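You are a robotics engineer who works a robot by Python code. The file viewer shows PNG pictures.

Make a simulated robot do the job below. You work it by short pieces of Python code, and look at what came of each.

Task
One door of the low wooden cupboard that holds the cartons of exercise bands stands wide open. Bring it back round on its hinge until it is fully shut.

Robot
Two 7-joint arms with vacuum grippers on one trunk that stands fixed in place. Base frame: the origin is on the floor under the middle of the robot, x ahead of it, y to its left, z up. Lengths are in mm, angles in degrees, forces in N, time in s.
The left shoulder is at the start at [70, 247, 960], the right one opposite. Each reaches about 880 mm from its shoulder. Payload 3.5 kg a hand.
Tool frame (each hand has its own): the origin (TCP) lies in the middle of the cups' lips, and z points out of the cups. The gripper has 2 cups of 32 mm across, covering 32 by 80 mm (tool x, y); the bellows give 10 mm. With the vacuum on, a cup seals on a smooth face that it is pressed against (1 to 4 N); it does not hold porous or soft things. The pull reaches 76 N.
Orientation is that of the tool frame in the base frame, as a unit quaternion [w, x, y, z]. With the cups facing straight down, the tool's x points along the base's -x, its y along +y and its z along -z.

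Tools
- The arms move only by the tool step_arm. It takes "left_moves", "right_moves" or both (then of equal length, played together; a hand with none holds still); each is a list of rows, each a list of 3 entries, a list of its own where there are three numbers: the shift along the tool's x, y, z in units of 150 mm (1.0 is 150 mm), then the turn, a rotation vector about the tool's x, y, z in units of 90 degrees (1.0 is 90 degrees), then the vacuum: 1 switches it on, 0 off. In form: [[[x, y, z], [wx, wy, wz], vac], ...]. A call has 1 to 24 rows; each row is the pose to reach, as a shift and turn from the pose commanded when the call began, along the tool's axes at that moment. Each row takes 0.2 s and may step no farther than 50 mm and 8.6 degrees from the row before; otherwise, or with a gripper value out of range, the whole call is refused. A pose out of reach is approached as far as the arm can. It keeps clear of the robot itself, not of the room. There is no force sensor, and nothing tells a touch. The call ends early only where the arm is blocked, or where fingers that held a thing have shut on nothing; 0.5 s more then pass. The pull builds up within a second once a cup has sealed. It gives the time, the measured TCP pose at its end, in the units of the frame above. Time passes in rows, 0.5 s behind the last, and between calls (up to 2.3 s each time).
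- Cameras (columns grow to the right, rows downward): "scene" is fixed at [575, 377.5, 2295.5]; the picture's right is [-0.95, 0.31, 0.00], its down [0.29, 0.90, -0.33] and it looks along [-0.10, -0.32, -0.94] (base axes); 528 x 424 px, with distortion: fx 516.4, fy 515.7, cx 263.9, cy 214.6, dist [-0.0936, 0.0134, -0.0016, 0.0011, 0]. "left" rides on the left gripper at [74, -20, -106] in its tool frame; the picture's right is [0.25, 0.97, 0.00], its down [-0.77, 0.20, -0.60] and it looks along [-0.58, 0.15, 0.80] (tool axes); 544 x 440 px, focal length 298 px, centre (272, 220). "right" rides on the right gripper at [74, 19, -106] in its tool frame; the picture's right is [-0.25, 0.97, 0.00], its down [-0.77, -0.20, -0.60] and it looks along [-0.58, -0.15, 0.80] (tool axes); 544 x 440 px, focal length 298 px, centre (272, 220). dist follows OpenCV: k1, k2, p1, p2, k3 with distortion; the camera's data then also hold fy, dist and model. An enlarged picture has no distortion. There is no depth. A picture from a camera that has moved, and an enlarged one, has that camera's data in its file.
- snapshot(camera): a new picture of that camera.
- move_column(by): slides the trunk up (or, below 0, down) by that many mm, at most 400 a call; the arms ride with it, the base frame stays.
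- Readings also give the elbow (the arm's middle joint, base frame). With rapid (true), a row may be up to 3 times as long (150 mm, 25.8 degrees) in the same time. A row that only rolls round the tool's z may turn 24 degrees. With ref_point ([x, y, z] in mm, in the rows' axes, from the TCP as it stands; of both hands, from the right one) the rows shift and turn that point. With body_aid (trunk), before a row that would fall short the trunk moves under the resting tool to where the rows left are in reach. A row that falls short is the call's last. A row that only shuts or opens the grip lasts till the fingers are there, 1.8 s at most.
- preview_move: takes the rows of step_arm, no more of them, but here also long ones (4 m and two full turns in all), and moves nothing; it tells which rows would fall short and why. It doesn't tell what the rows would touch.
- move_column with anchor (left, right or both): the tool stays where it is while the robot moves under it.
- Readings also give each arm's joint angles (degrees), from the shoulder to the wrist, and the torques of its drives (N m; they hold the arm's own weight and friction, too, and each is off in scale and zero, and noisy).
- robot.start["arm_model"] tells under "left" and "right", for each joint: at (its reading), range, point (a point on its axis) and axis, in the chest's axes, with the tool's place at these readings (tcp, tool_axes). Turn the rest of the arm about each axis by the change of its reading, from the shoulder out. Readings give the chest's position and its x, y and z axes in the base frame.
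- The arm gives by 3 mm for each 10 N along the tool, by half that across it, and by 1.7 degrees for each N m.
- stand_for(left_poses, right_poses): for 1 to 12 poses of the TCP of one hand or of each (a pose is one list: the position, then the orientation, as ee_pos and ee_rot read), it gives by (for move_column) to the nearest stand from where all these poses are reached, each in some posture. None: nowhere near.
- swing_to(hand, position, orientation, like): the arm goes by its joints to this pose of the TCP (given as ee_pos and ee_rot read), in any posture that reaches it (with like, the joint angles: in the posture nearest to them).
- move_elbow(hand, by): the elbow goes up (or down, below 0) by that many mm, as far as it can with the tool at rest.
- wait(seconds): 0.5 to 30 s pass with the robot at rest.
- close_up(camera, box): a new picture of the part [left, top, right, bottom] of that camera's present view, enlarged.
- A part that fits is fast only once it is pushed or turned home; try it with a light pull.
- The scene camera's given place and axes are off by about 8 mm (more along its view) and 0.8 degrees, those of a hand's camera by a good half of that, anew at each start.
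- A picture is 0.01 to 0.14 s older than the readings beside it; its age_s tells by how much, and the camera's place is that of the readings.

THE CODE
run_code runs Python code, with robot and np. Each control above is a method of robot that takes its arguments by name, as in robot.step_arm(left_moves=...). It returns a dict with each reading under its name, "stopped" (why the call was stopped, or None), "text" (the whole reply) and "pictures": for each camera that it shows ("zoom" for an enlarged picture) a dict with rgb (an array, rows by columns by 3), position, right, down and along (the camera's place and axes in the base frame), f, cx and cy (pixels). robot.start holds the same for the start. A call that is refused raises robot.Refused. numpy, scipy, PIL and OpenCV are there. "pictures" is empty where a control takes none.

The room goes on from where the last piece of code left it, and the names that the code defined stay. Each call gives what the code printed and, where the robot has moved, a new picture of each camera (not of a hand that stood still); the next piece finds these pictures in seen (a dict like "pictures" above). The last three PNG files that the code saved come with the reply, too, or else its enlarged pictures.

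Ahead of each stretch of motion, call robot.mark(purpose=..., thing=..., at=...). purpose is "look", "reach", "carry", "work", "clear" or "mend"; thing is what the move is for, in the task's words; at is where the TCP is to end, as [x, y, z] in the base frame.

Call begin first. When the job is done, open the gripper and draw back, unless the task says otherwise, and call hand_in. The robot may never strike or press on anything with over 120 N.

Request:
begin()

```text
The code runs in /workdir/runs/start0.
time_s: 0.0
left_ee_pos: [626.6, 108.4, 879.7]
left_ee_rot: [0.0, 0.0, 1.0, 0.0]
left_joint angles: [136.5, -5.5, 20.8, 74.8, 21.5, -60.8, 0.0]
left_joint torques: [19.81, 5.21, 1.07, -4.74, 0.01, -0.3, 0.26]
left_elbow: [334.6, 199.3, 1199.0]
right_ee_pos: [484.9, -410.5, 926.0]
right_ee_rot: [0.0, 0.0, 1.0, 0.0]
right_joint angles: [162.0, 12.0, -14.2, 104.5, 11.6, -54.5, -26.8]
right_joint torques: [10.44, -8.63, 1.16, -6.04, -0.05, -0.1, 0.1]
right_elbow: [206.0, -325.6, 1282.0]
trunk travel left (down, up): [-455.0, 385.0]
chest position: [0.6, -0.3, 959.5]
chest axes: [[1.0, 0.0002, -0.0002], [-0.0002, 1.0, 0.0001], [0.0002, -0.0001, 1.0]]
at 0 s; pictures: scene, right, left
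```

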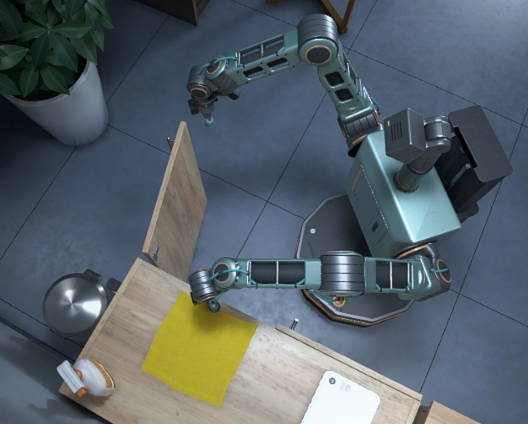

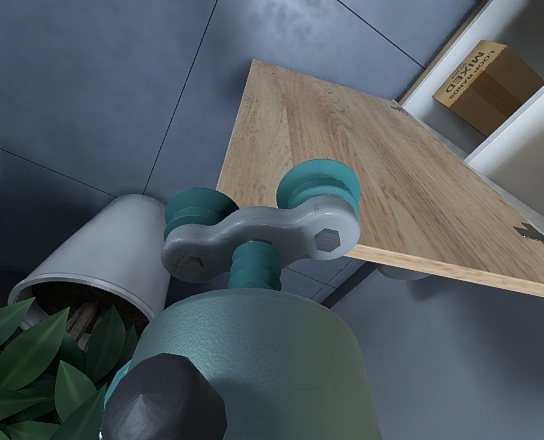

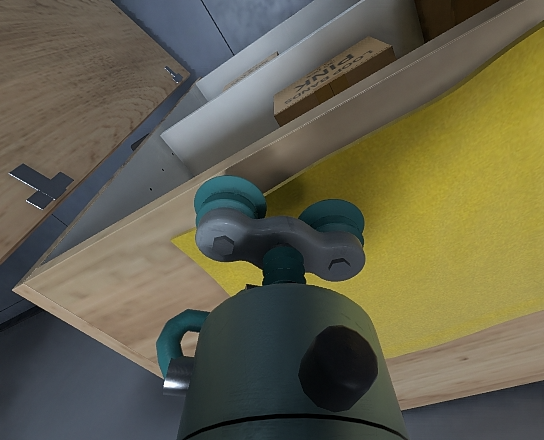

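```python
from PIL import Image
import cv2
print(robot.start.keys())
for k,v in robot.start['pictures'].items():
    print(k,{a:(b if a!='rgb' else b.shape) for a,b in v.items()})
print(robot.start['arm_model'])
z1=robot.close_up(camera='scene',box=[110,100,250,290])
print(z1['text'])
for k,v in z1['pictures'].items():
    print(k,{a:(b if a!='rgb' else b.shape) for a,b in v.items()})
Image.fromarray(z1['pictures']['zoom']['rgb']).save('z1.png')
Image.fromarray(robot.start['pictures']['scene']['rgb']).resize((1584,1272),Image.LANCZOS).save('s.png')
```

```text
dict_keys(['stopped', 'text', 'time_s', 'left_ee_pos', 'left_ee_rot', 'left_joint angles', 'left_joint torques', 'left_elbow', 'right_ee_pos', 'right_ee_rot', 'right_joint angles', 'right_joint torques', 'right_elbow', 'trunk travel left (down, up)', 'chest position', 'chest axes', 'pictures', 'arm_model'])
scene {'position': array([ 575. ,  377.5, 2295.5]), 'right': array([-0.9517,  0.3069,  0.    ]), 'down': array([ 0.2895,  0.8977, -0.3322]), 'along': array([-0.102 , -0.3162, -0.9432]), 'f': 516.4, 'cx': 263.9, 'cy': 214.6, 'fy': 515.7, 'dist': array([-0.0936,  0.0134, -0.0016,  0.0011,  0.    ]), 'model': 'radial', 'age_s': 0.031, 'rgb': (424, 528, 3)}
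right {'position': array([ 409.3, -391.7, 1031.1]), 'right': array([ 2.514e-01,  9.679e-01, -1.000e-04]), 'down': array([ 0.7717, -0.2003,  0.6036]), 'along': array([ 0.5843, -0.1517, -0.7973]), 'f': 297.9, 'cx': 272.0, 'cy': 220.0, 'age_s': 0.024, 'rgb': (440, 544, 3)}
left {'position': array([551.1,  87.5, 984.9]), 'right': array([-0.2544,  0.9671,  0.001 ]), 'down': array([0.7714, 0.2023, 0.6032]), 'along': array([ 0.5831,  0.1542, -0.7976]), 'f': 297.9, 'cx': 272.0, 'cy': 220.0, 'age_s': 0.035, 'rgb': (440, 544, 3)}
{'left': {'at': [136.54, -5.51, 20.8, 74.78, 21.5, -60.76, 0.0], 'range': [[-66.0, 170.0], [-23.0, 147.0], [-147.0, 147.0], [2.0, 144.0], [-84.0, 84.0], [-115.0, 115.0], [-172.0, 172.0]], 'point': [[69.8, 174.3, 0.1], [69.8, 246.8, 0.1], [143.2, 236.5, 77.5], [334.8, 201.5, 237.4], [557.9, 107.7, 148.2], [625.7, 107.8, 110.2], [625.6, 107.8, 55.2]], 'axis': [[0.0, -1.0, 0.0001], [-0.7259, 0.0001, 0.6878], [-0.6846, 0.096, -0.7226], [0.3195, 0.9305, -0.1791], [0.4885, 0.0002, 0.8725], [0.0002, -1.0, 0.0], [0.0001, 0.0, 1.0]], 'slides': [False, False, False, False, False, False, False], 'tcp': [625.6, 107.7, -79.8], 'tool_axes': [[-1.0, -0.0002, 0.0001], [-0.0002, 1.0, 0.0], [-0.0001, 0.0, -1.0]]}, 'right': {'at': [162.04, 12.01, -14.19, 104.48, 11.55, -54.5, -26.75], 'range': [[-66.0, 170.0], [-23.0, 147.0], [-147.0, 147.0], [2.0, 144.0], [-84.0, 84.0], [-115.0, 115.0], [-172.0, 172.0]], 'point': [[69.8, -174.1, 0.1], [69.8, -246.6, 0.1], [102.2, -268.9, 99.8], [205.7, -328.3, 321.8], [427.3, -382.6, 201.4], [483.8, -411.0, 156.3], [483.8, -411.1, 101.3]], 'axis': [[0.0, -1.0, 0.0001], [0.9513, 0.0, -0.3081], [0.3014, -0.2079, 0.9306], [0.2953, 0.9483, 0.1162], [-0.5185, 0.2612, -0.8142], [-0.45, -0.893, 0.0], [0.0001, -0.0001, -1.0]], 'slides': [False, False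, False, False, False, False, False], 'tcp': [483.8, -411.1, -33.7], 'tool_axes': [[-1.0, -0.0001, -0.0001], [-0.0001, 1.0, -0.0001], [0.0001, -0.0001, -1.0]]}}
2.21 times; it has an f, cx and cy of its own
zoom {'position': array([ 575. ,  377.5, 2295.5]), 'right': array([-0.9517,  0.3069,  0.    ]), 'down': array([ 0.2895,  0.8977, -0.3322]), 'along': array([-0.102 , -0.3162, -0.9432]), 'f': 1139.1, 'cx': 451.3, 'cy': 256.1, 'age_s': 0.031, 'rgb': (425, 528, 3)}
at 0 s; pictures: z1.png, s.png
```

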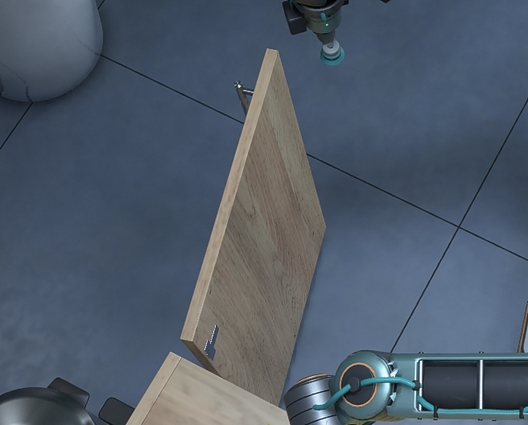

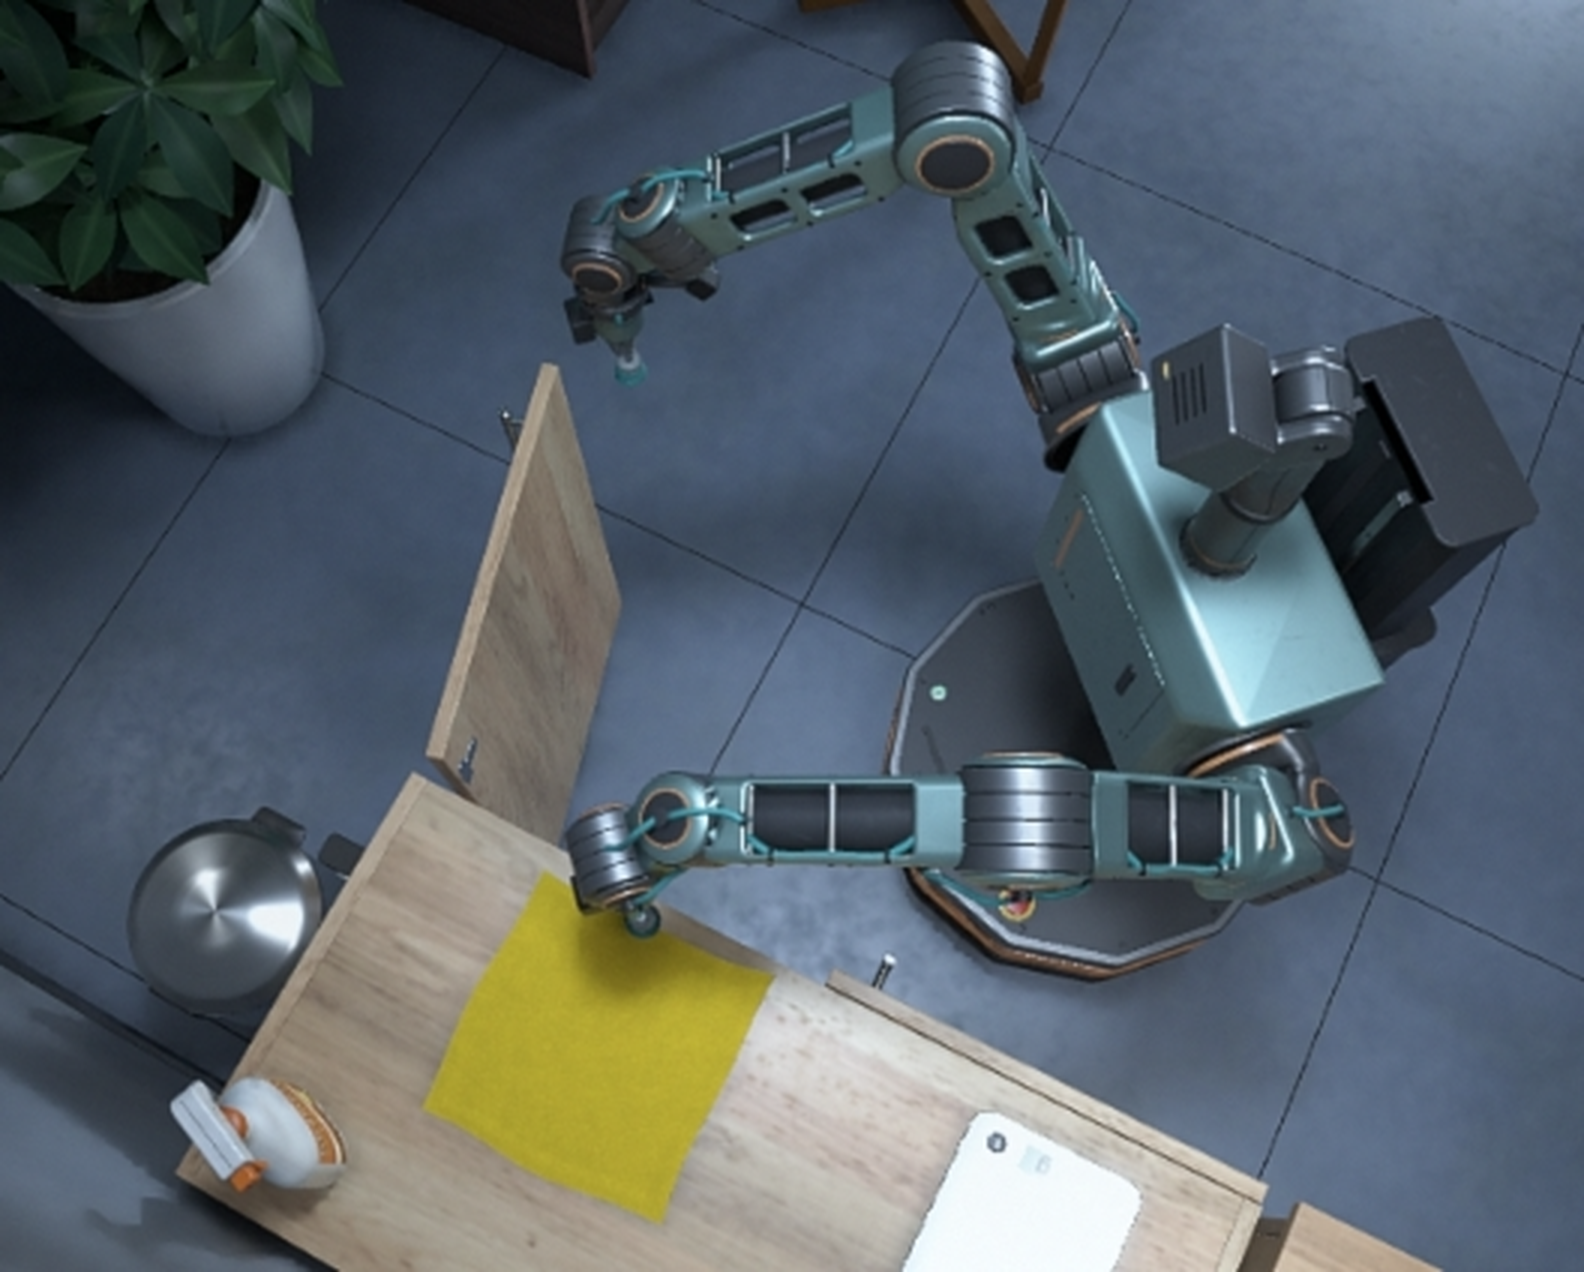

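```python
Z={}
def zoom(cam,box,name):
    z=robot.close_up(camera=cam,box=box)
    p=z['pictures']['zoom']; Z[name]=p
    im=Image.fromarray(p['rgb']); im=im.resize((im.width*2,im.height*2),Image.LANCZOS); im.save(name+'.png')
    print(name,z['text'],p['f'],p['cx'],p['cy'],p['rgb'].shape)
zoom('scene',[140,105,228,175],'a')
zoom('scene',[115,225,203,295],'b')
zoom('scene',[240,295,328,365],'c')
```

```text
a 5.92 times; it has an f, cx and cy of its own 3056.3 740.5 657.4 (425, 528, 3)
b 5.89 times; it has an f, cx and cy of its own 3041.9 887.2 -58.4 (425, 528, 3)
c 5.94 times; it has an f, cx and cy of its own 3068.0 143.3 -479.7 (425, 528, 3)
at 0 s; pictures: a.png, b.png, c.png
```

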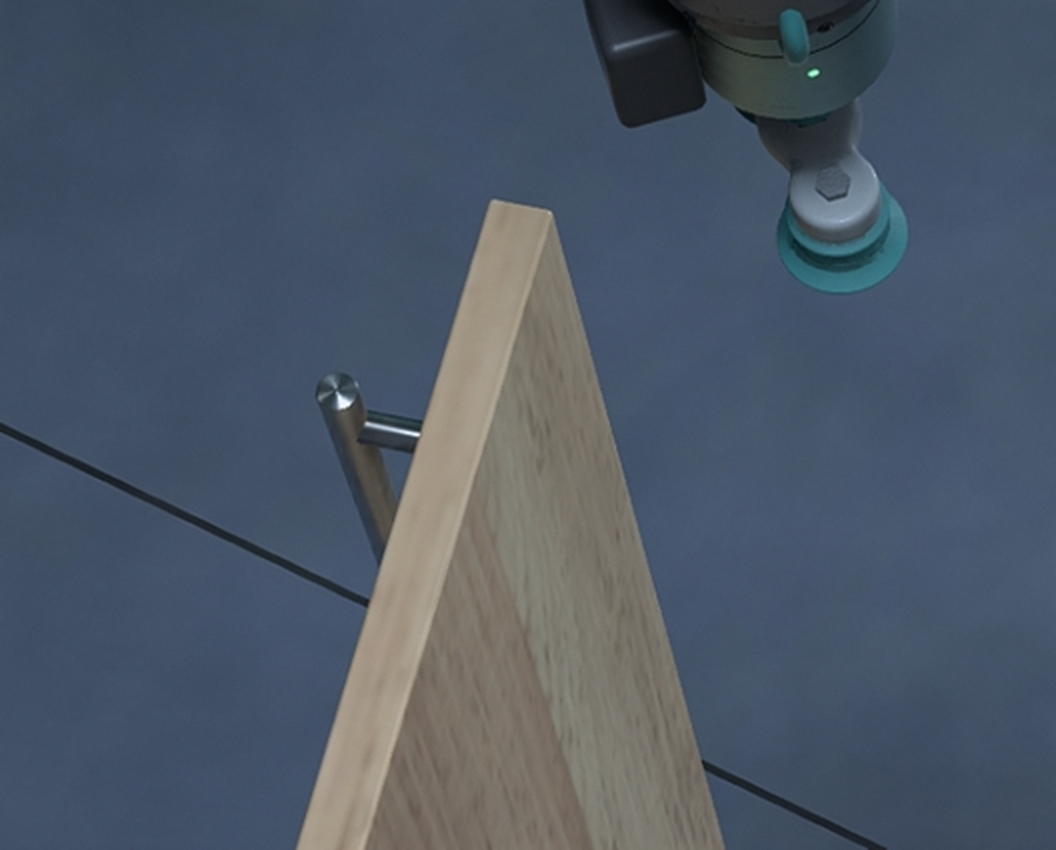

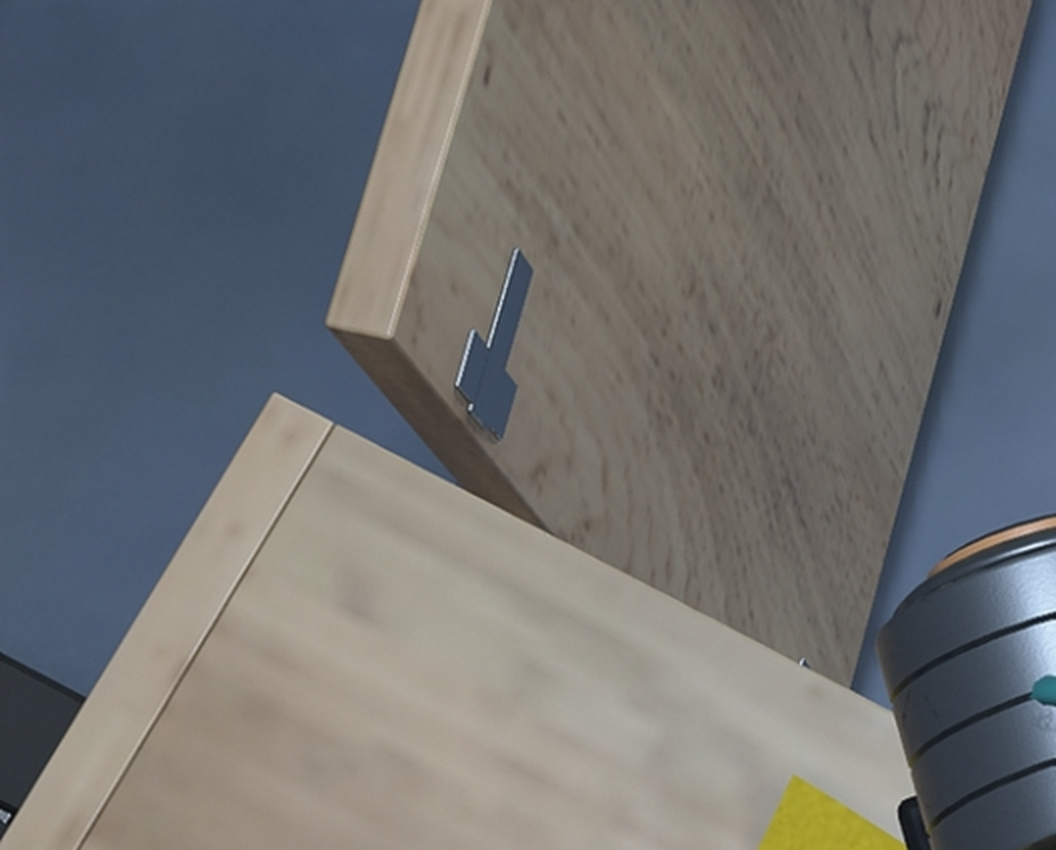

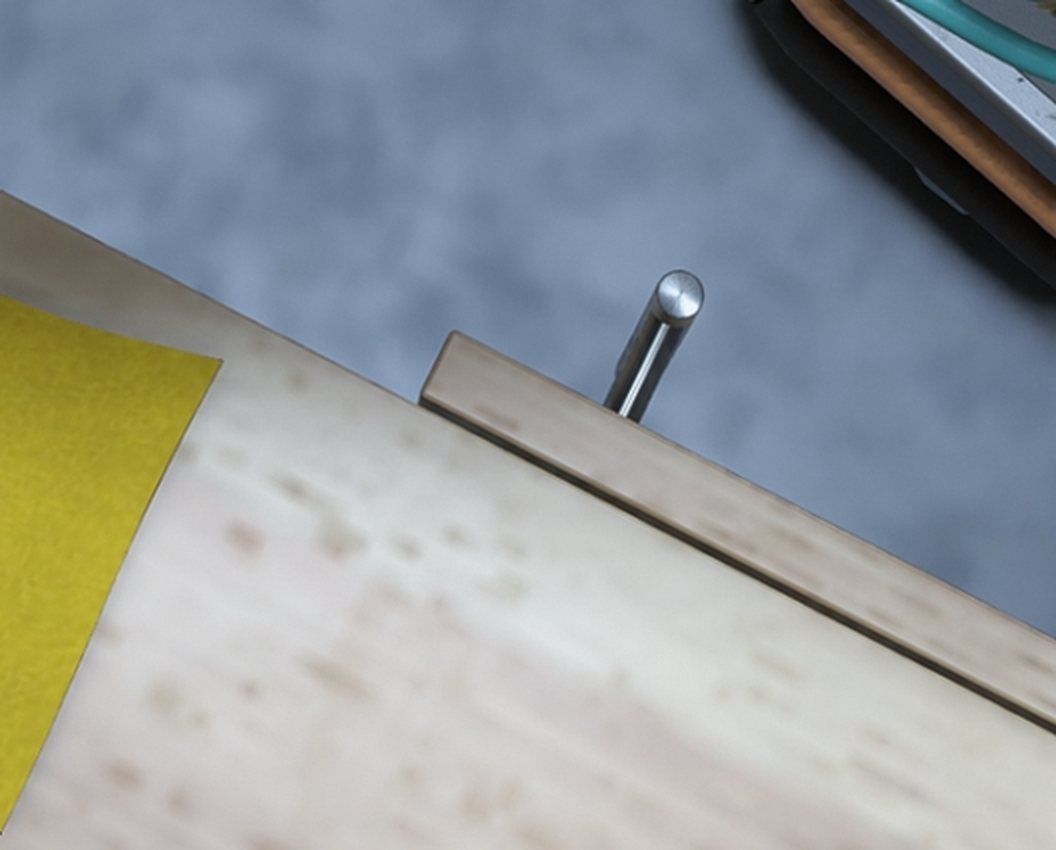

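```python
for c in ['left','right']:
    p=robot.snapshot(camera=c)['pictures'][c]; Z[c]=p
    im=Image.fromarray(p['rgb']); im.resize((im.width*3,im.height*3),Image.LANCZOS).save(c+'.png')
```

```text
at 0 s; pictures: left.png, right.png
```

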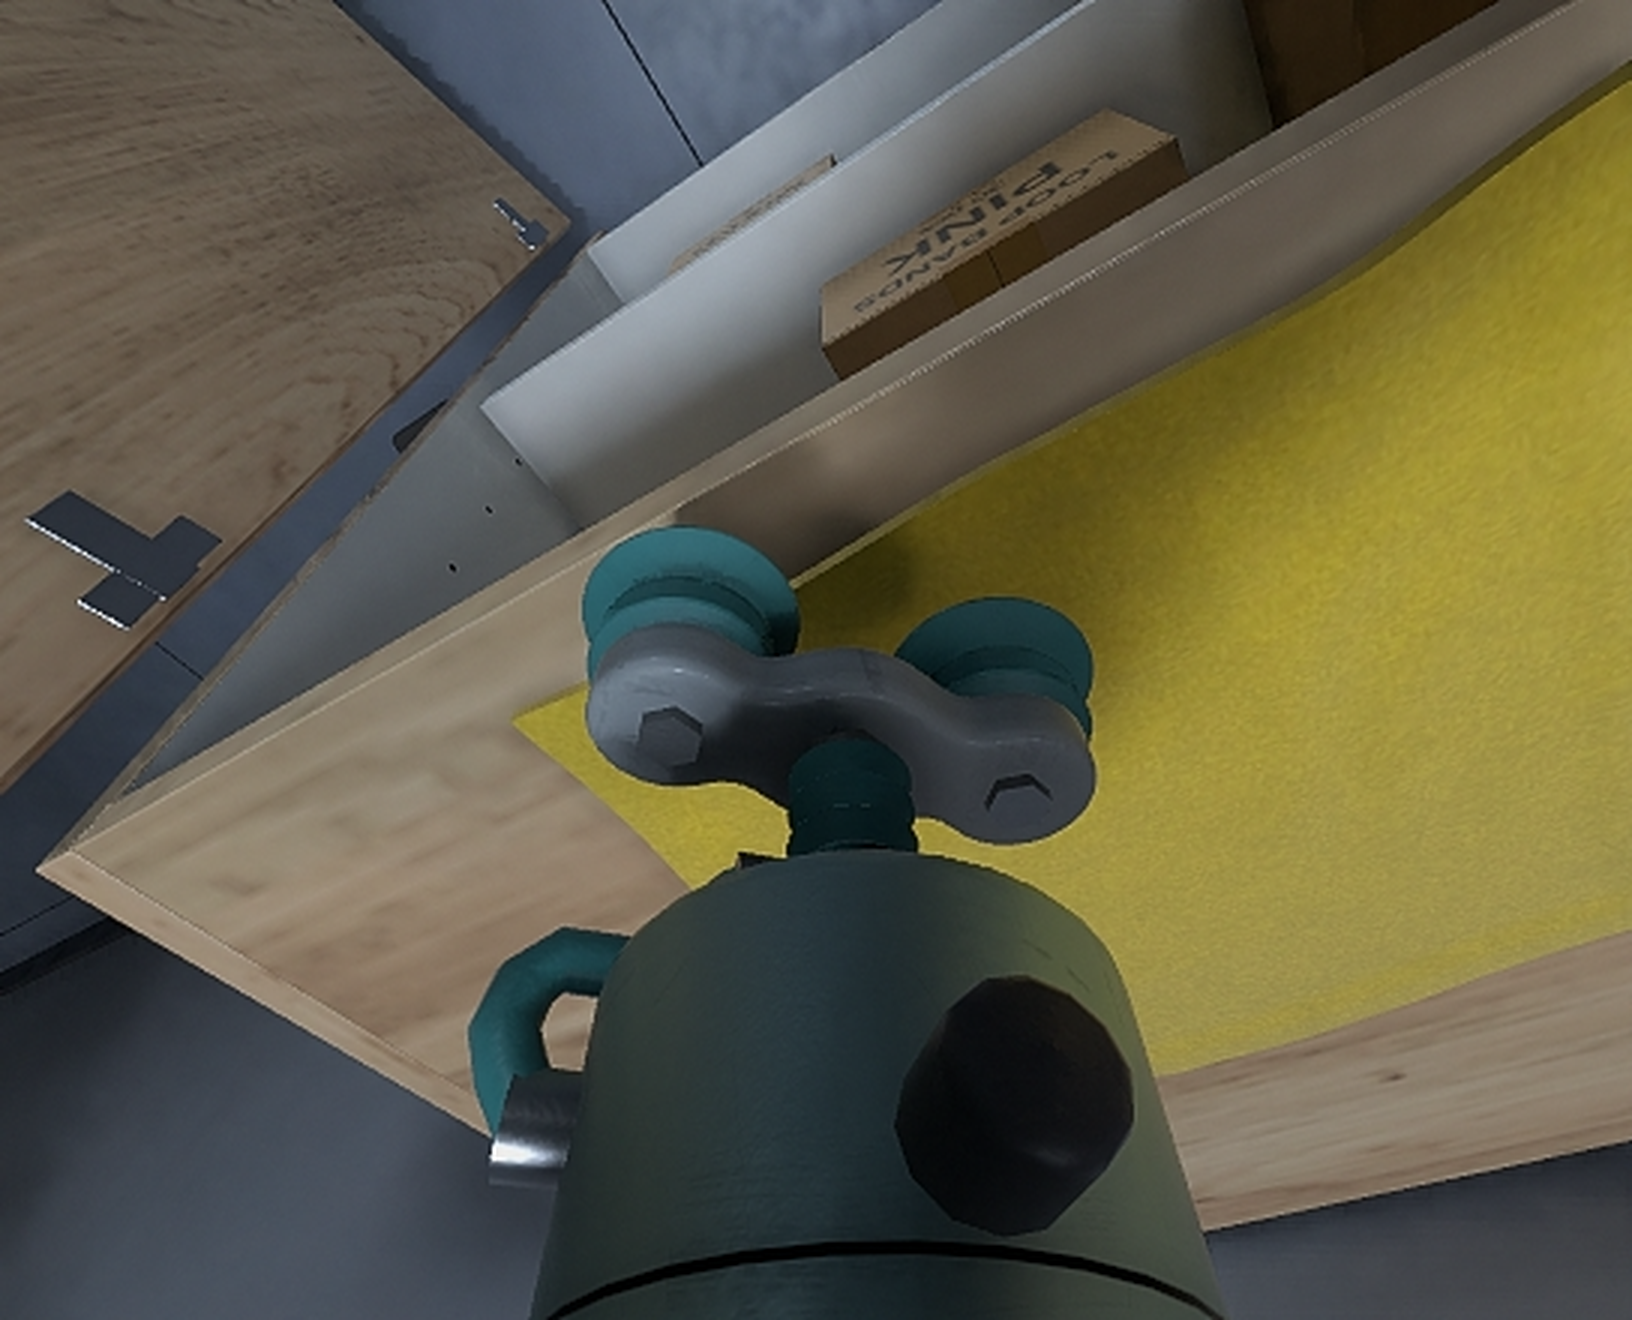

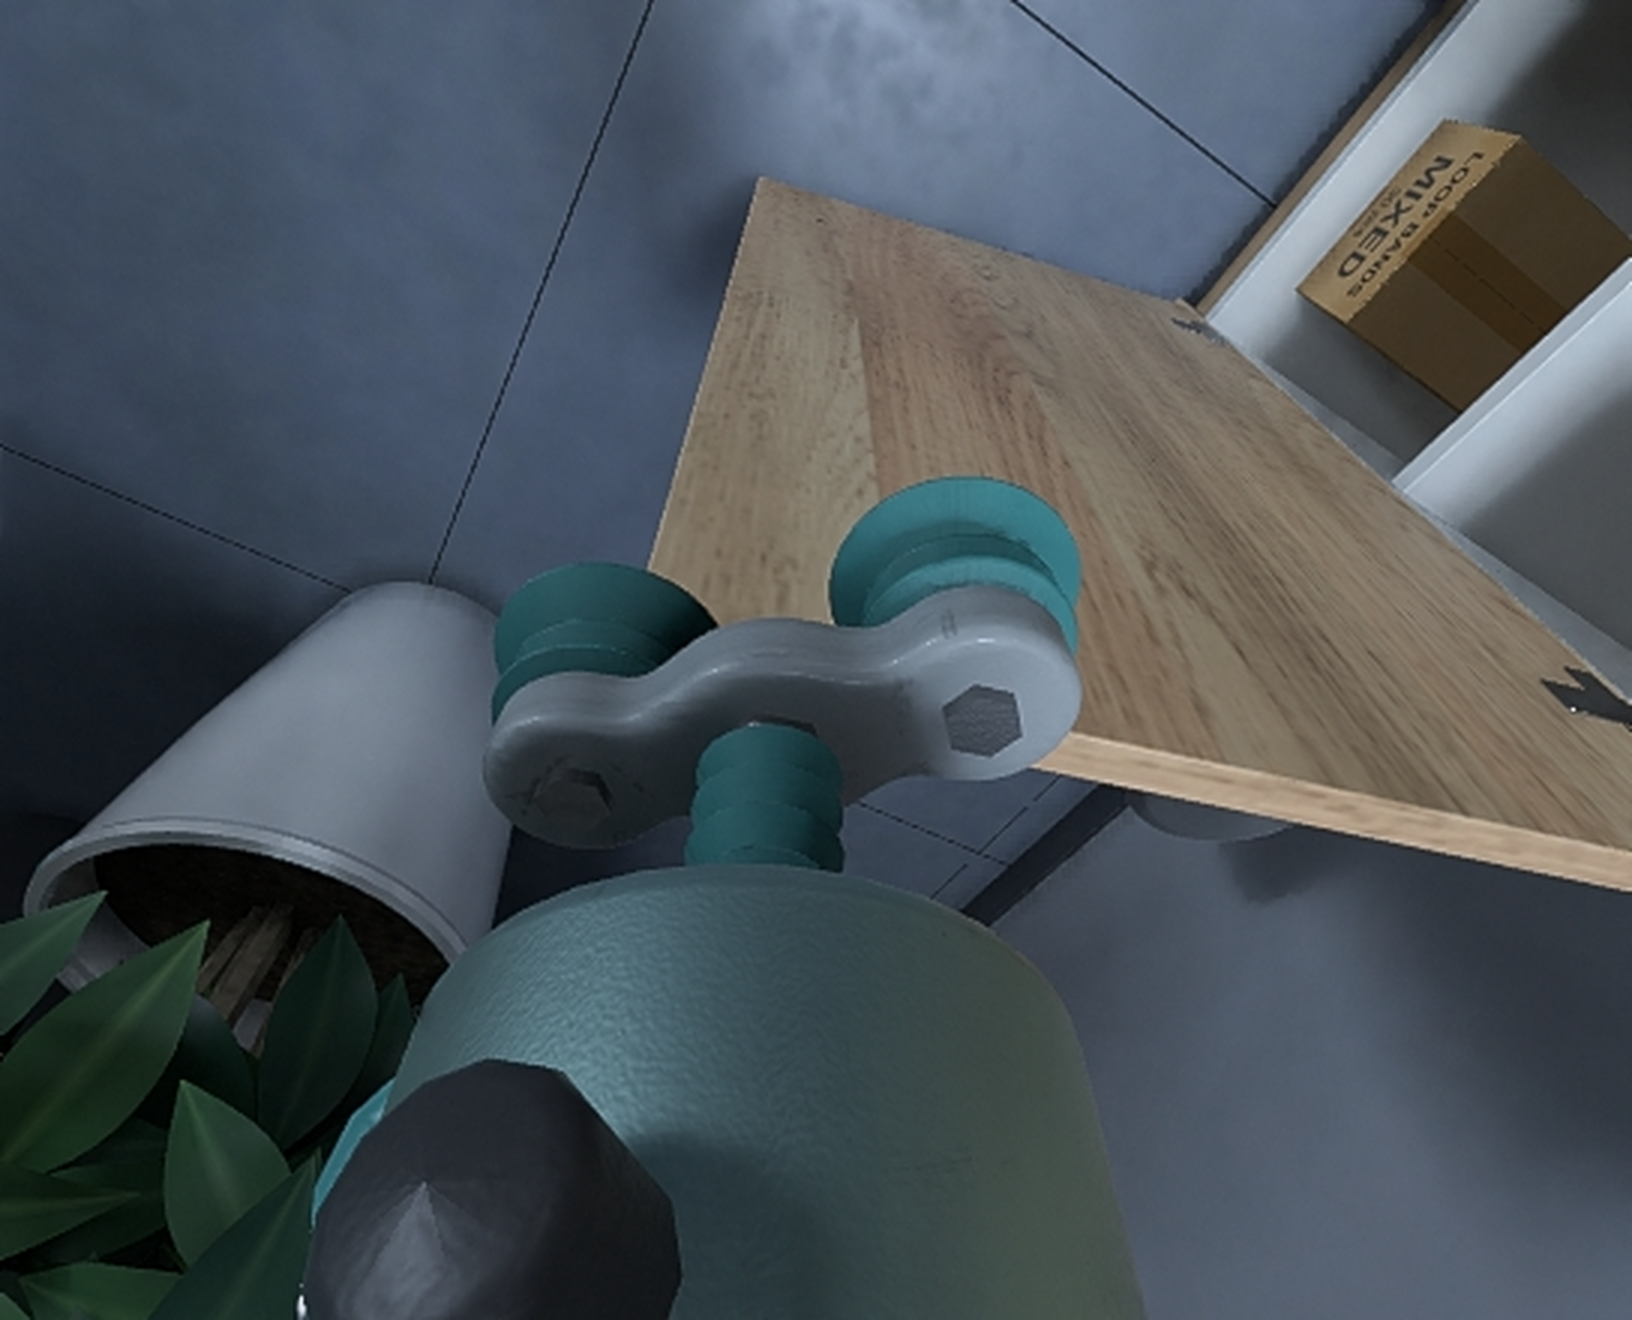

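```python
np.set_printoptions(precision=1,suppress=True)
Z['s']=robot.start['pictures']['scene']; Z['z1']=z1['pictures']['zoom']
def ray(p,u,v,s=1):
    if isinstance(p,str): p=Z[p]
    u=u/s; v=v/s
    x=(u-p['cx'])/p['f']; y=(v-p['cy'])/p.get('fy',p['f'])
    if 'dist' in p and p['dist'] is not None:
        K=np.array([[p['f'],0,p['cx']],[0,p['fy'],p['cy']],[0,0,1.]])
        x,y=cv2.undistortPoints(np.array([[[u,v]]],float),K,np.array(p['dist'],float))[0,0]
    d=x*np.array(p['right'])+y*np.array(p['down'])+np.array(p['along'])
    return np.array(p['position'],float),d/np.linalg.norm(d)
def tri(*rs):
    A=np.zeros((3,3));b=np.zeros(3)
    for o,d in rs:
        M=np.eye(3)-np.outer(d,d);A+=M;b+=M@o
    X=np.linalg.solve(A,b)
    return X,[round(float(np.linalg.norm(np.cross(X-o,d))),1) for o,d in rs]
def atz(r,z):
    o,d=r; return o+d*(z-o[2])/d[2]
def proj(p,X):
    if isinstance(p,str): p=Z[p]
    d=np.array(X,float)-p['position']; x=d@p['right']/(d@p['along']); y=d@p['down']/(d@p['along'])
    if 'dist' in p:
        k1,k2,p1,p2,k3=p['dist']; r2=x*x+y*y; k=1+k1*r2+k2*r2*r2
        x,y=x*k+2*p1*x*y+p2*(r2+2*x*x), y*k+p1*(r2+2*y*y)+2*p2*x*y
    return np.array([p['f']*x+p['cx'],p.get('fy',p['f'])*y+p['cy']])
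print('cab corner',tri(ray('b',276,393,2),ray('left',37,869,3)))
print('cab corner2',tri(ray('b',335,424,2),ray('left',72,850,3)))
print('cloth corner',tri(ray('b',794,776,2),ray('left',513,722,3)))
print('door bottom free inner',tri(ray('z1',326,228),ray('right',761,177,3)))
print('door bottom hinge inner',tri(ray('left',570,219,3),ray('right',1180,298,3)))
print('hinge tip upper',tri(ray('b',517,248,2),ray('left',27,520,3),ray('right',1575,711,3)))
print('hinge tip upper',tri(ray('b',517,248,2),ray('left',27,520,3)))
print('cup R',proj('a',[484.9,-410.5+24,926])*2)
for h in [780,790,800,810]:
    print(h)
    for n,(k,u,v) in dict(fo=('a',492,200),fi=('a',552,211),ho=('b',327,325),hi=('b',392,337),cc=('b',276,393),d2o=('c',453,330),d2i=('c',420,397),e1=('c',0,190),e2=('c',1056,737),han=('a',338,391),han2=('c',680,294)).items():
        print('  ',n,atz(ray(k,u,v,2),h))
```

```text
cab corner (array([819.4, -98.8, 805.2]), [10.1, 10.1])
cab corner2 (array([806.9, -86.2, 805.5]), [10.1, 10.1])
cloth corner (array([714.3,  40.5, 817.1]), [11.3, 11.3])
door bottom free inner (array([ 549.2, -483.2,  112.3]), [17.2, 17.2])
door bottom hinge inner (array([771.5, -89.6,  54.3]), [11.0, 11.0])
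hinge tip upper (array([ 752. , -135.9,  726.8]), [17.0, 9.5, 9.8])
hinge tip upper (array([ 765.7, -154. ,  700.7]), [9.3, 9.3])
cup R [891.6 296.4]
780
   fo [ 573.6 -531.8  780. ]
   fi [ 558.5 -523.3  780. ]
   ho [ 802.9 -130.1  780. ]
   hi [ 787.7 -121.9  780. ]
   cc [ 819.5 -116.6  780. ]
   d2o [474.8 199.1 780. ]
   d2i [487.5 211.9 780. ]
   e1 [570.  132.7 780. ]
   e2 [368.1 334.3 780. ]
   han [ 629.7 -486.8  780. ]
   han2 [419.3 207.9 780. ]
790
   fo [ 573.6 -525.8  790. ]
   fi [ 558.6 -517.3  790. ]
   ho [ 801.4 -126.8  790. ]
   hi [ 786.3 -118.6  790. ]
   cc [ 817.9 -113.3  790. ]
   d2o [475.5 200.3 790. ]
   d2i [488.1 213.  790. ]
   e1 [570.  134.4 790. ]
   e2 [369.5 334.5 790. ]
   han [ 629.3 -481.1  790. ]
   han2 [420.3 209.  790. ]
800
   fo [ 573.6 -519.8  800. ]
   fi [ 558.7 -511.4  800. ]
   ho [ 799.9 -123.4  800. ]
   hi [ 784.9 -115.3  800. ]
   cc [ 816.3 -110.   800. ]
   d2o [476.1 201.5 800. ]
   d2i [488.7 214.1 800. ]
   e1 [570.1 136.  800. ]
   e2 [370.8 334.8 800. ]
   han [ 628.9 -475.4  800. ]
   han2 [421.3 210.1 800. ]
810
   fo [ 573.6 -513.8  810. ]
   fi [ 558.8 -505.4  810. ]
   ho [ 798.4 -120.1  810. ]
   hi [ 783.5 -112.   810. ]
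   cc [ 814.7 -106.8  810. ]
   d2o [476.8 202.6 810. ]
   d2i [489.2 215.2 810. ]
   e1 [570.1 137.6 810. ]
   e2 [372.2 335.1 810. ]
   han [ 628.6 -469.7  810. ]
   han2 [422.4 211.3 810. ]
at 0 s; pictures: none, as the robot has not moved
```

```python
zoom('scene',[170,265,258,335],'d')
zoom('scene',[370,354,458,424],'e')
zoom('scene',[165,165,253,235],'f')
print(proj('d',[626.6,108.4+24,879.7])*2)
```

```text
d 5.94 times; it has an f, cx and cy of its own 3068.0 563.2 -299.5 (425, 528, 3)
e 5.67 times; it has an f, cx and cy of its own 2926.9 -606.3 -801.0 (425, 528, 3)
f 5.97 times; it has an f, cx and cy of its own 3082.7 593.2 299.9 (425, 528, 3)
[584.4 557.2]
at 0 s; pictures: d.png, e.png, f.png
```

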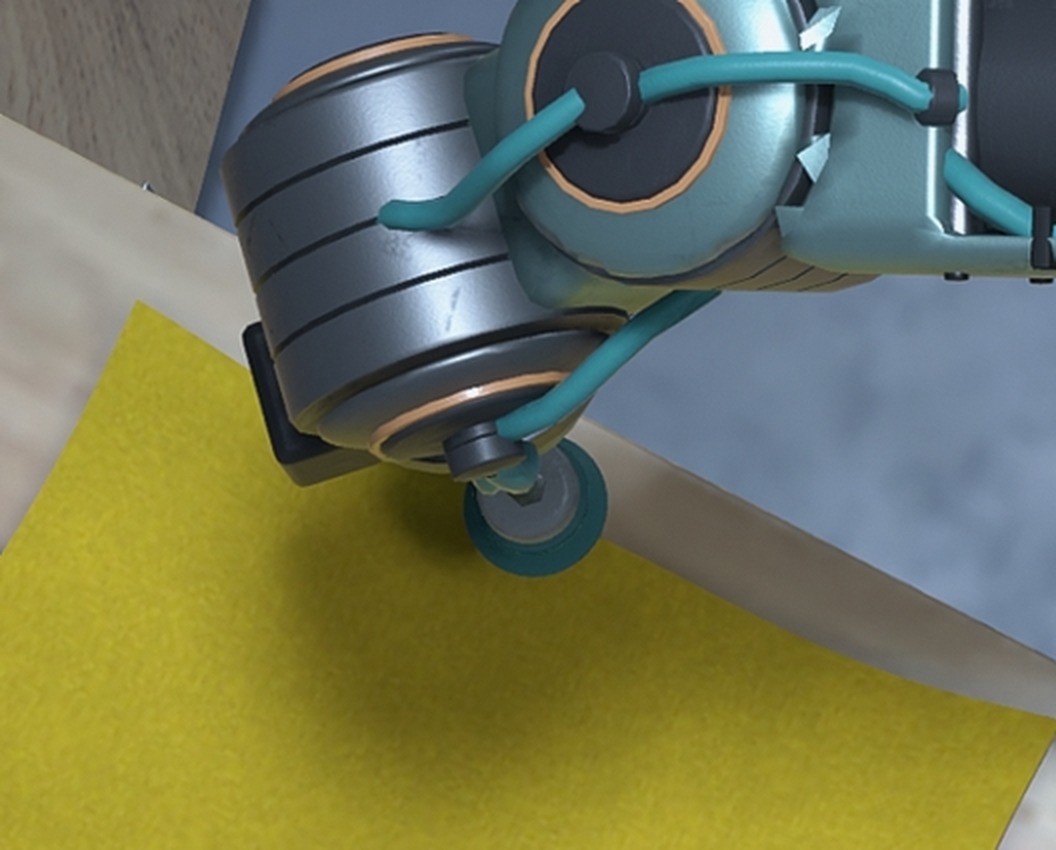

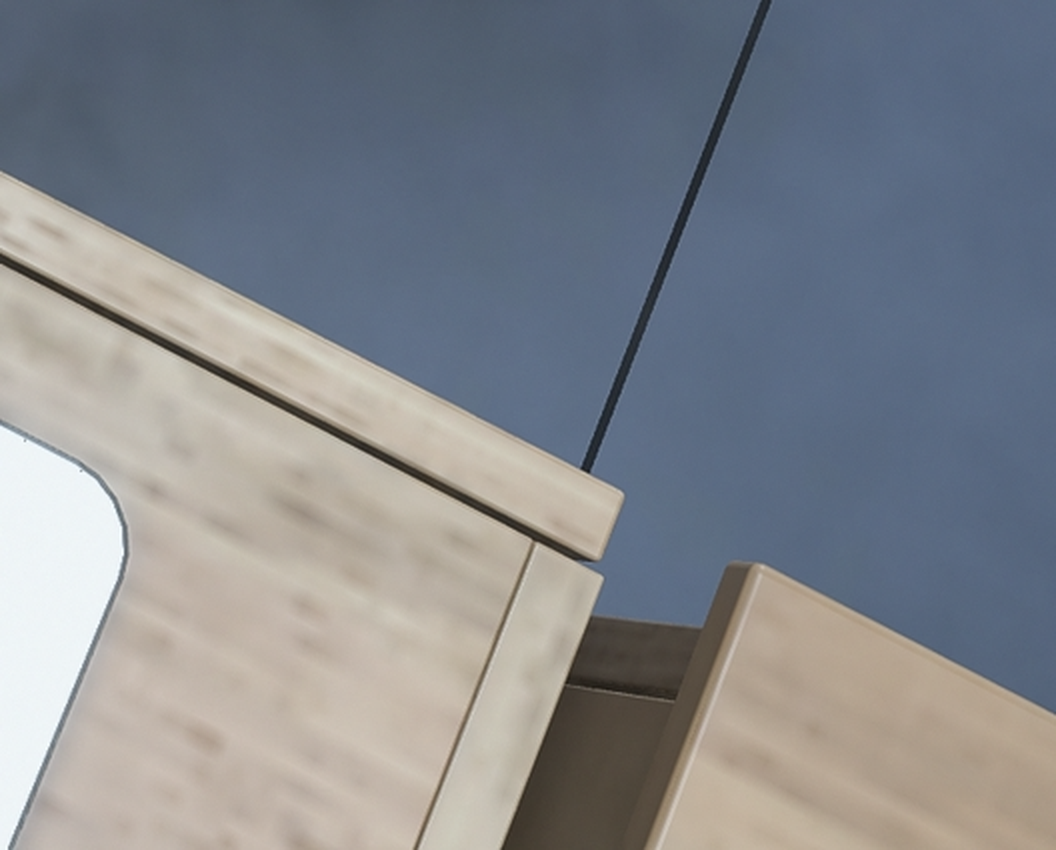

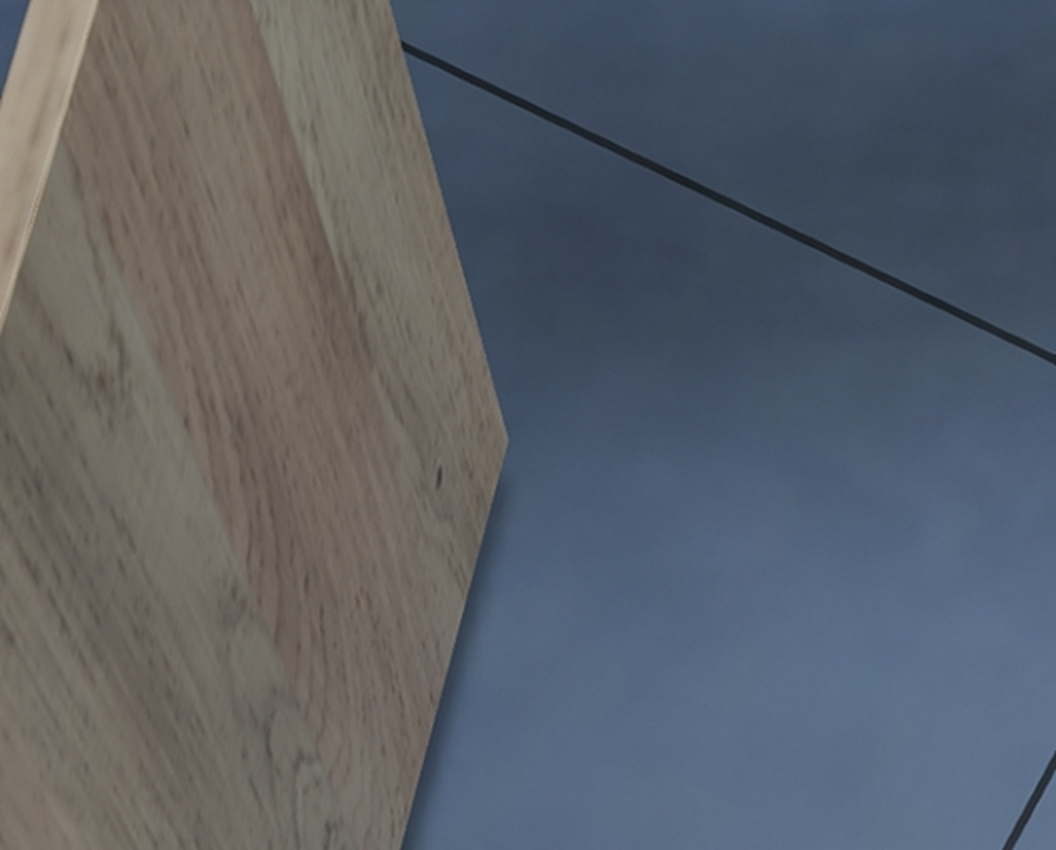

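```python
from scipy.optimize import least_squares
from scipy.spatial.transform import Rotation as R
def corr(p,c):
    q=dict(p); Rm=R.from_rotvec(np.radians(c[3:6])).as_matrix()
    q['position']=np.array(p['position'])+c[:3]
    for k in ['right','down','along']: q[k]=Rm@np.array(p[k])
    return q
def cam(x,k):
    i={'left':1,'right':2}.get(k,0)
    return corr(Z[k],x[6*i:6*i+6])
def model(x):
    cx,cy,H,yaw,W,hx,hy,ang,L,zb,t,gap,dz=x[18:31]
    u=np.array([np.cos(np.radians(yaw)),np.sin(np.radians(yaw)),0]); n=np.array([-u[1],u[0],0])
    C=np.array([cx,cy,H]); d=np.array([np.cos(np.radians(ang)),np.sin(np.radians(ang)),0]); m=np.array([-d[1],d[0],0])
    ho=np.array([hx,hy,H-dz]); D=np.array([0,0,-dz])
    P=dict(cc=C,cc2=C+18*u,ce=C+W*u,ho=ho,hi=ho-t*m,fo=ho+L*d,fi=ho+L*d-t*m)
    P['fib']=np.r_[P['fi'][:2],zb]; P['hib']=np.r_[P['hi'][:2],zb]
    s=(W/2-L)/2
    P['d2o']=C+(W/2+s)*u+(gap+t)*n+D; P['d2i']=C+(W/2+s)*u+gap*n+D
    P['d2eo']=P['d2o']+L*u; P['d2ei']=P['d2i']+L*u
    P['cupR']=np.array([484.9,-410.5+24,926]); P['cupL']=np.array([626.6,108.4+24,879.7])
    P['cloth']=x[31:34]; P['ht']=x[34:37]
    return P,u,n,d,m
obs=[('b','cc',276,393,2),('left','cc',37,869,3),('b','cc2',335,424,2),('left','cc2',72,850,3),('e','ce',604,575,2),
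('b','ho',326,326,2),('b','hi',393,338,2),('a','fo',492,199,2),('a','fi',553,210,2),('f','fib',509,440,2),('right','fib',761,177,3),
('left','hib',570,219,3),('right','hib',1180,298,3),('c','d2o',453,329,2),('c','d2i',419,398,2),('e','d2eo',626,492,2),('e','d2ei',600,562,2),
('a','cupR',842.5,236,2),('d','cupL',535.5,505,2),('b','cloth',794,776,2),('left','cloth',513,722,3),('b','ht',517,248,2),('left','ht',27,520,3)]
lines=[('right','hi','fi',1075,735,3),('right','hi','fi',1630,853,3),('right','ho','fo',1630,890,3),('right','ho','fo',1040,769,3),('right','fi','fib',649,568,3),
('right','hi','hib',1600,672,3),('left','cc','ce',1570,3,3),('left','cc','ce',800,440,3),('c','cc','ce',0,190,2)]
def res(x):
    P,u,n,d,m=model(x); r=[]
    for k,pn,a,b,s in obs:
        r+=list((proj(cam(x,k),P[pn])-np.array([a,b])/s)/(1.0 if s==2 else 0.7))
    for k,p1,p2,a,b,s in lines:
        c=cam(x,k); o,dd=ray(c,a,b,s); nn=np.cross(P[p1]-o,P[p2]-o); nn/=np.linalg.norm(nn)
        r.append(nn@dd*c['f']/0.8)
    r+=list(x[0:3]/np.array([6,6,10]))+list(x[3:6]/0.6)+list(x[6:9]/3)+list(x[9:12]/.35)+list(x[12:15]/3)+list(x[15:18]/.35)
    r+=[(x[28]-18)/0.5,(x[30]-2)/1.5]
    return np.array(r)
x0=np.r_[np.zeros(18),815,-100,800,135,920,795,-110,240,455,60,18,2,2,714,40,805,765,-150,700]
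sol=least_squares(res,x0); X=sol.x
np.set_printoptions(precision=2,suppress=True)
print(X[:18].reshape(3,6)); print(X[18:]); print(sol.fun)
print(np.sqrt(np.diag(np.linalg.inv(sol.jac.T@sol.jac)))[18:])
P,u,n,d,m=model(X)
for k in P: print(k,P[k], (P[k]-P['cc'])@u,(P[k]-P['cc'])@n)
```

```text
[[ 1.99 -4.6  -1.27  0.77  0.36 -0.09]
 [-4.61 -5.53  3.76  0.17  0.02 -0.25]
 [ 3.71  4.19 -5.96 -0.15 -0.6  -0.38]]
[ 804.83  -87.28  815.72  135.09  903.21  788.77 -100.82  240.08  448.03
   69.72   17.66    2.13    1.33  706.24   46.4   821.23  748.43 -134.63
  723.8 ]
[-0.85 -0.01 -0.5   0.7   0.7   0.54  0.57 -0.27  0.16 -0.07 -0.19 -0.54
  0.39  0.65 -0.73 -0.91  0.23 -0.28  0.46  0.56 -1.01 -0.63  0.94  0.06
  1.3   1.78  0.08  0.21  0.49 -0.62 -0.15  0.12 -0.57  0.27  0.18  0.43
 -0.19 -0.47  0.04  0.11 -0.12 -0.01 -0.16  0.46 -0.39 -0.32 -0.43 -1.1
 -0.73  0.29 -0.69  1.84 -0.13  0.42  0.3   0.33 -0.77 -0.13  1.28  0.59
 -0.15 -1.54 -1.84  1.25  0.5   0.06 -0.72  1.24  1.4  -1.99 -0.43 -1.71
 -1.07 -0.67 -0.45]
[0.72 0.98 2.65 0.08 2.15 0.72 1.01 0.09 1.1  5.89 0.28 0.42 1.31 0.73
 0.82 2.88 0.81 1.33 3.29]
cc [804.83 -87.28 815.72] 0.0 0.0
cc2 [792.08 -74.57 815.72] 18.000000000000032 2.4316039428378634e-14
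ce [165.2  550.43 815.72] 903.2147761759092 -3.2492018724845674e-14
ho [ 788.77 -100.82  814.39] 1.808608793248195 20.931933742394364
hi [773.46 -92.01 814.39] 18.87046467612797 25.502703455553203
fo [ 565.32 -489.15  814.39] -114.1268156686494 453.6978852176316
fi [ 550.01 -480.34  814.39] -97.06495978576962 458.26865493079043
fib [ 550.01 -480.34   69.72] -97.06495978576962 458.26865493079043
hib [773.46 -92.01  69.72] 18.87046467612797 25.502703455553203
d2o [469.77 218.82 814.39] 453.398029274834 19.796187711956822
d2i [482.24 231.33 814.39] 453.39802927483396 2.1326981943419225
d2eo [152.49 535.15 814.39] 901.4241349890298 19.796187711956783
d2ei [164.96 547.66 814.39] 901.4241349890298 2.132698194341938
cupR [ 484.9 -386.5  926. ] 15.299360999849569 437.7851000928522
cupL [626.6 132.4 879.7] 281.31610850935425 -29.730878291271516
cloth [706.24  46.4  821.23] 164.2007967987636 -25.05399058858207
ht [ 748.43 -134.63  723.8 ] 6.506291372236502 73.3547641051323
at 0 s; pictures: none, as the robot has not moved
```

```python
def cr(k,a,b,s=1): return ray(cam(X,k),a,b,s)
Hh=np.array([789.2,-100.4,0])
for h in [720,740,760,780]:
    a=atz(cr('a',338,391,2),h)-P['ho']; b=atz(cr('c',680,294,2),h)-P['d2eo']
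    print(h,'open door handle r,off',a@d,a@m,'| other',-b@u,b@n)
for h in [0,100,200]:
    print('base',h,[atz(cr('s',a,b,3),h)[:2] for a,b in [(885,770),(905,660),(965,600),(905,900),(975,965),(1090,980)]])
print('pot base',atz(cr('s',230,437,3),0),atz(cr('s',325,372,3),0),atz(cr('right',430,583,3),0))
for h in [600,700,800,900]:
    print('leaves',h,[atz(cr('s',a,b,3),h)[:2] for a,b in [(290,195),(342,85),(207,282),(75,290)]])
    print('   r',[atz(cr('right',a,b,3),h)[:2] for a,b in [(208,922),(105,892),(341,915),(402,975)]])

def Rq(q): return R.from_quat([q[1],q[2],q[3],q[0]])
def qR(r): x,y,z,w=r.as_quat(); return [w,x,y,z]
def dpose(th,tilt,r=325,zc=772,off=0):
    # the upper rim of the cups lies on the door's outer face (+off), at radius r and height zc
    t=np.radians(th); a=np.radians(tilt)
    dd=np.array([np.cos(t),np.sin(t),0]); mm=np.array([-dd[1],dd[0],0]); up=np.array([0,0,1.])
    z=-mm*np.sin(a)-up*np.cos(a); x=-mm*np.cos(a)+up*np.sin(a); y=np.cross(z,x)
    c=Hh+r*dd+off*mm+zc*up
    return c-16*x,R.from_matrix(np.c_[x,y,z])
def rows(poses,p0,r0,vac=0):
    return [[(r0.inv().apply(p-p0)/150).tolist(),(np.degrees((r0.inv()*r).as_rotvec())/90).tolist(),vac] for p,r in poses]
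def steps(poses,p0,r0):
    L=[(p0,r0)]+list(poses)
    return np.array([[np.linalg.norm(b[0]-a[0]),np.degrees((a[1].inv()*b[1]).magnitude())] for a,b in zip(L,L[1:])])
p0=np.array(robot.start['right_ee_pos']); r0=Rq(robot.start['right_ee_rot'])
def sm(s): s=np.clip(s,0,1); return s*s*(3-2*s)
def tiltf(th): return 22+68*sm((236-th)/(236-150))
poses=[dpose(240,15,zc=870,off=25),dpose(240,22,off=20)]+[dpose(th,tiltf(th)) for th in np.linspace(240,135,21)]
pv=robot.preview_move(right_moves=rows(poses,p0,r0)); print(pv)
```

```text
720 open door handle r,off 426.4841814436027 53.17959531871369 | other 402.8067681319512 45.93304001138884
740 open door handle r,off 417.19121975035654 47.170313560084395 | other 402.9639013042222 43.001420852082504
760 open door handle r,off 407.8982580571102 41.16103180145516 | other 403.12103447649326 40.06980169277616
780 open door handle r,off 398.605296363864 35.15175004282595 | other 403.27816764876434 37.138182533469795
base 0 [array([ 241.69, -125.24]), array([ 154.24, -282.86]), array([  30.56, -348.28]), array([278.31,  72.5 ]), array([211.93, 195.47]), array([ 58.17, 269.3 ])]
base 100 [array([ 256.3 , -103.53]), array([ 172.66, -254.28]), array([  54.38, -316.84]), array([291.33,  85.59]), array([227.84, 203.2 ]), array([ 80.79, 273.82])]
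base 200 [array([270.92, -81.81]), array([ 191.09, -225.7 ]), array([  78.19, -285.41]), array([304.34,  98.68]), array([243.75, 210.94]), array([103.4 , 278.33])]
pot base [1089.57 -990.57    0.  ] [  912.03 -1059.9      0.  ] [  916.68 -1064.96     0.  ]
leaves 600 [array([ 815.08, -956.71]), array([  713.91, -1108.23]), array([ 943.22, -861.2 ]), array([1110.38, -905.44])]
   r [array([ 858.26, -995.84]), array([  806.54, -1046.38]), array([ 877.14, -890.78]), array([ 961.24, -888.1 ])]
leaves 700 [array([ 801.03, -878.23]), array([  705.83, -1020.81]), array([ 921.6 , -788.36]), array([1078.9 , -829.99])]
   r [array([ 753.53, -852.75]), array([ 713.97, -891.4 ]), array([ 767.97, -772.4 ]), array([ 832.29, -770.35])]
leaves 800 [array([ 786.98, -799.75]), array([ 697.75, -933.39]), array([ 899.99, -715.52]), array([1047.41, -754.54])]
   r [array([ 648.8 , -709.66]), array([ 621.41, -736.42]), array([ 658.8 , -654.02]), array([ 703.34, -652.6 ])]
leaves 900 [array([ 772.92, -721.27]), array([ 689.67, -845.96]), array([ 878.37, -642.68]), array([1015.93, -679.09])]
   r [array([ 544.07, -566.57]), array([ 528.85, -581.44]), array([ 549.63, -535.64]), array([ 574.38, -534.85])]
{'stopped': None, 'text': 'every row is in reach', 'every row is in reach': '', 'pictures': {}}
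at 0 s; pictures: scene
```

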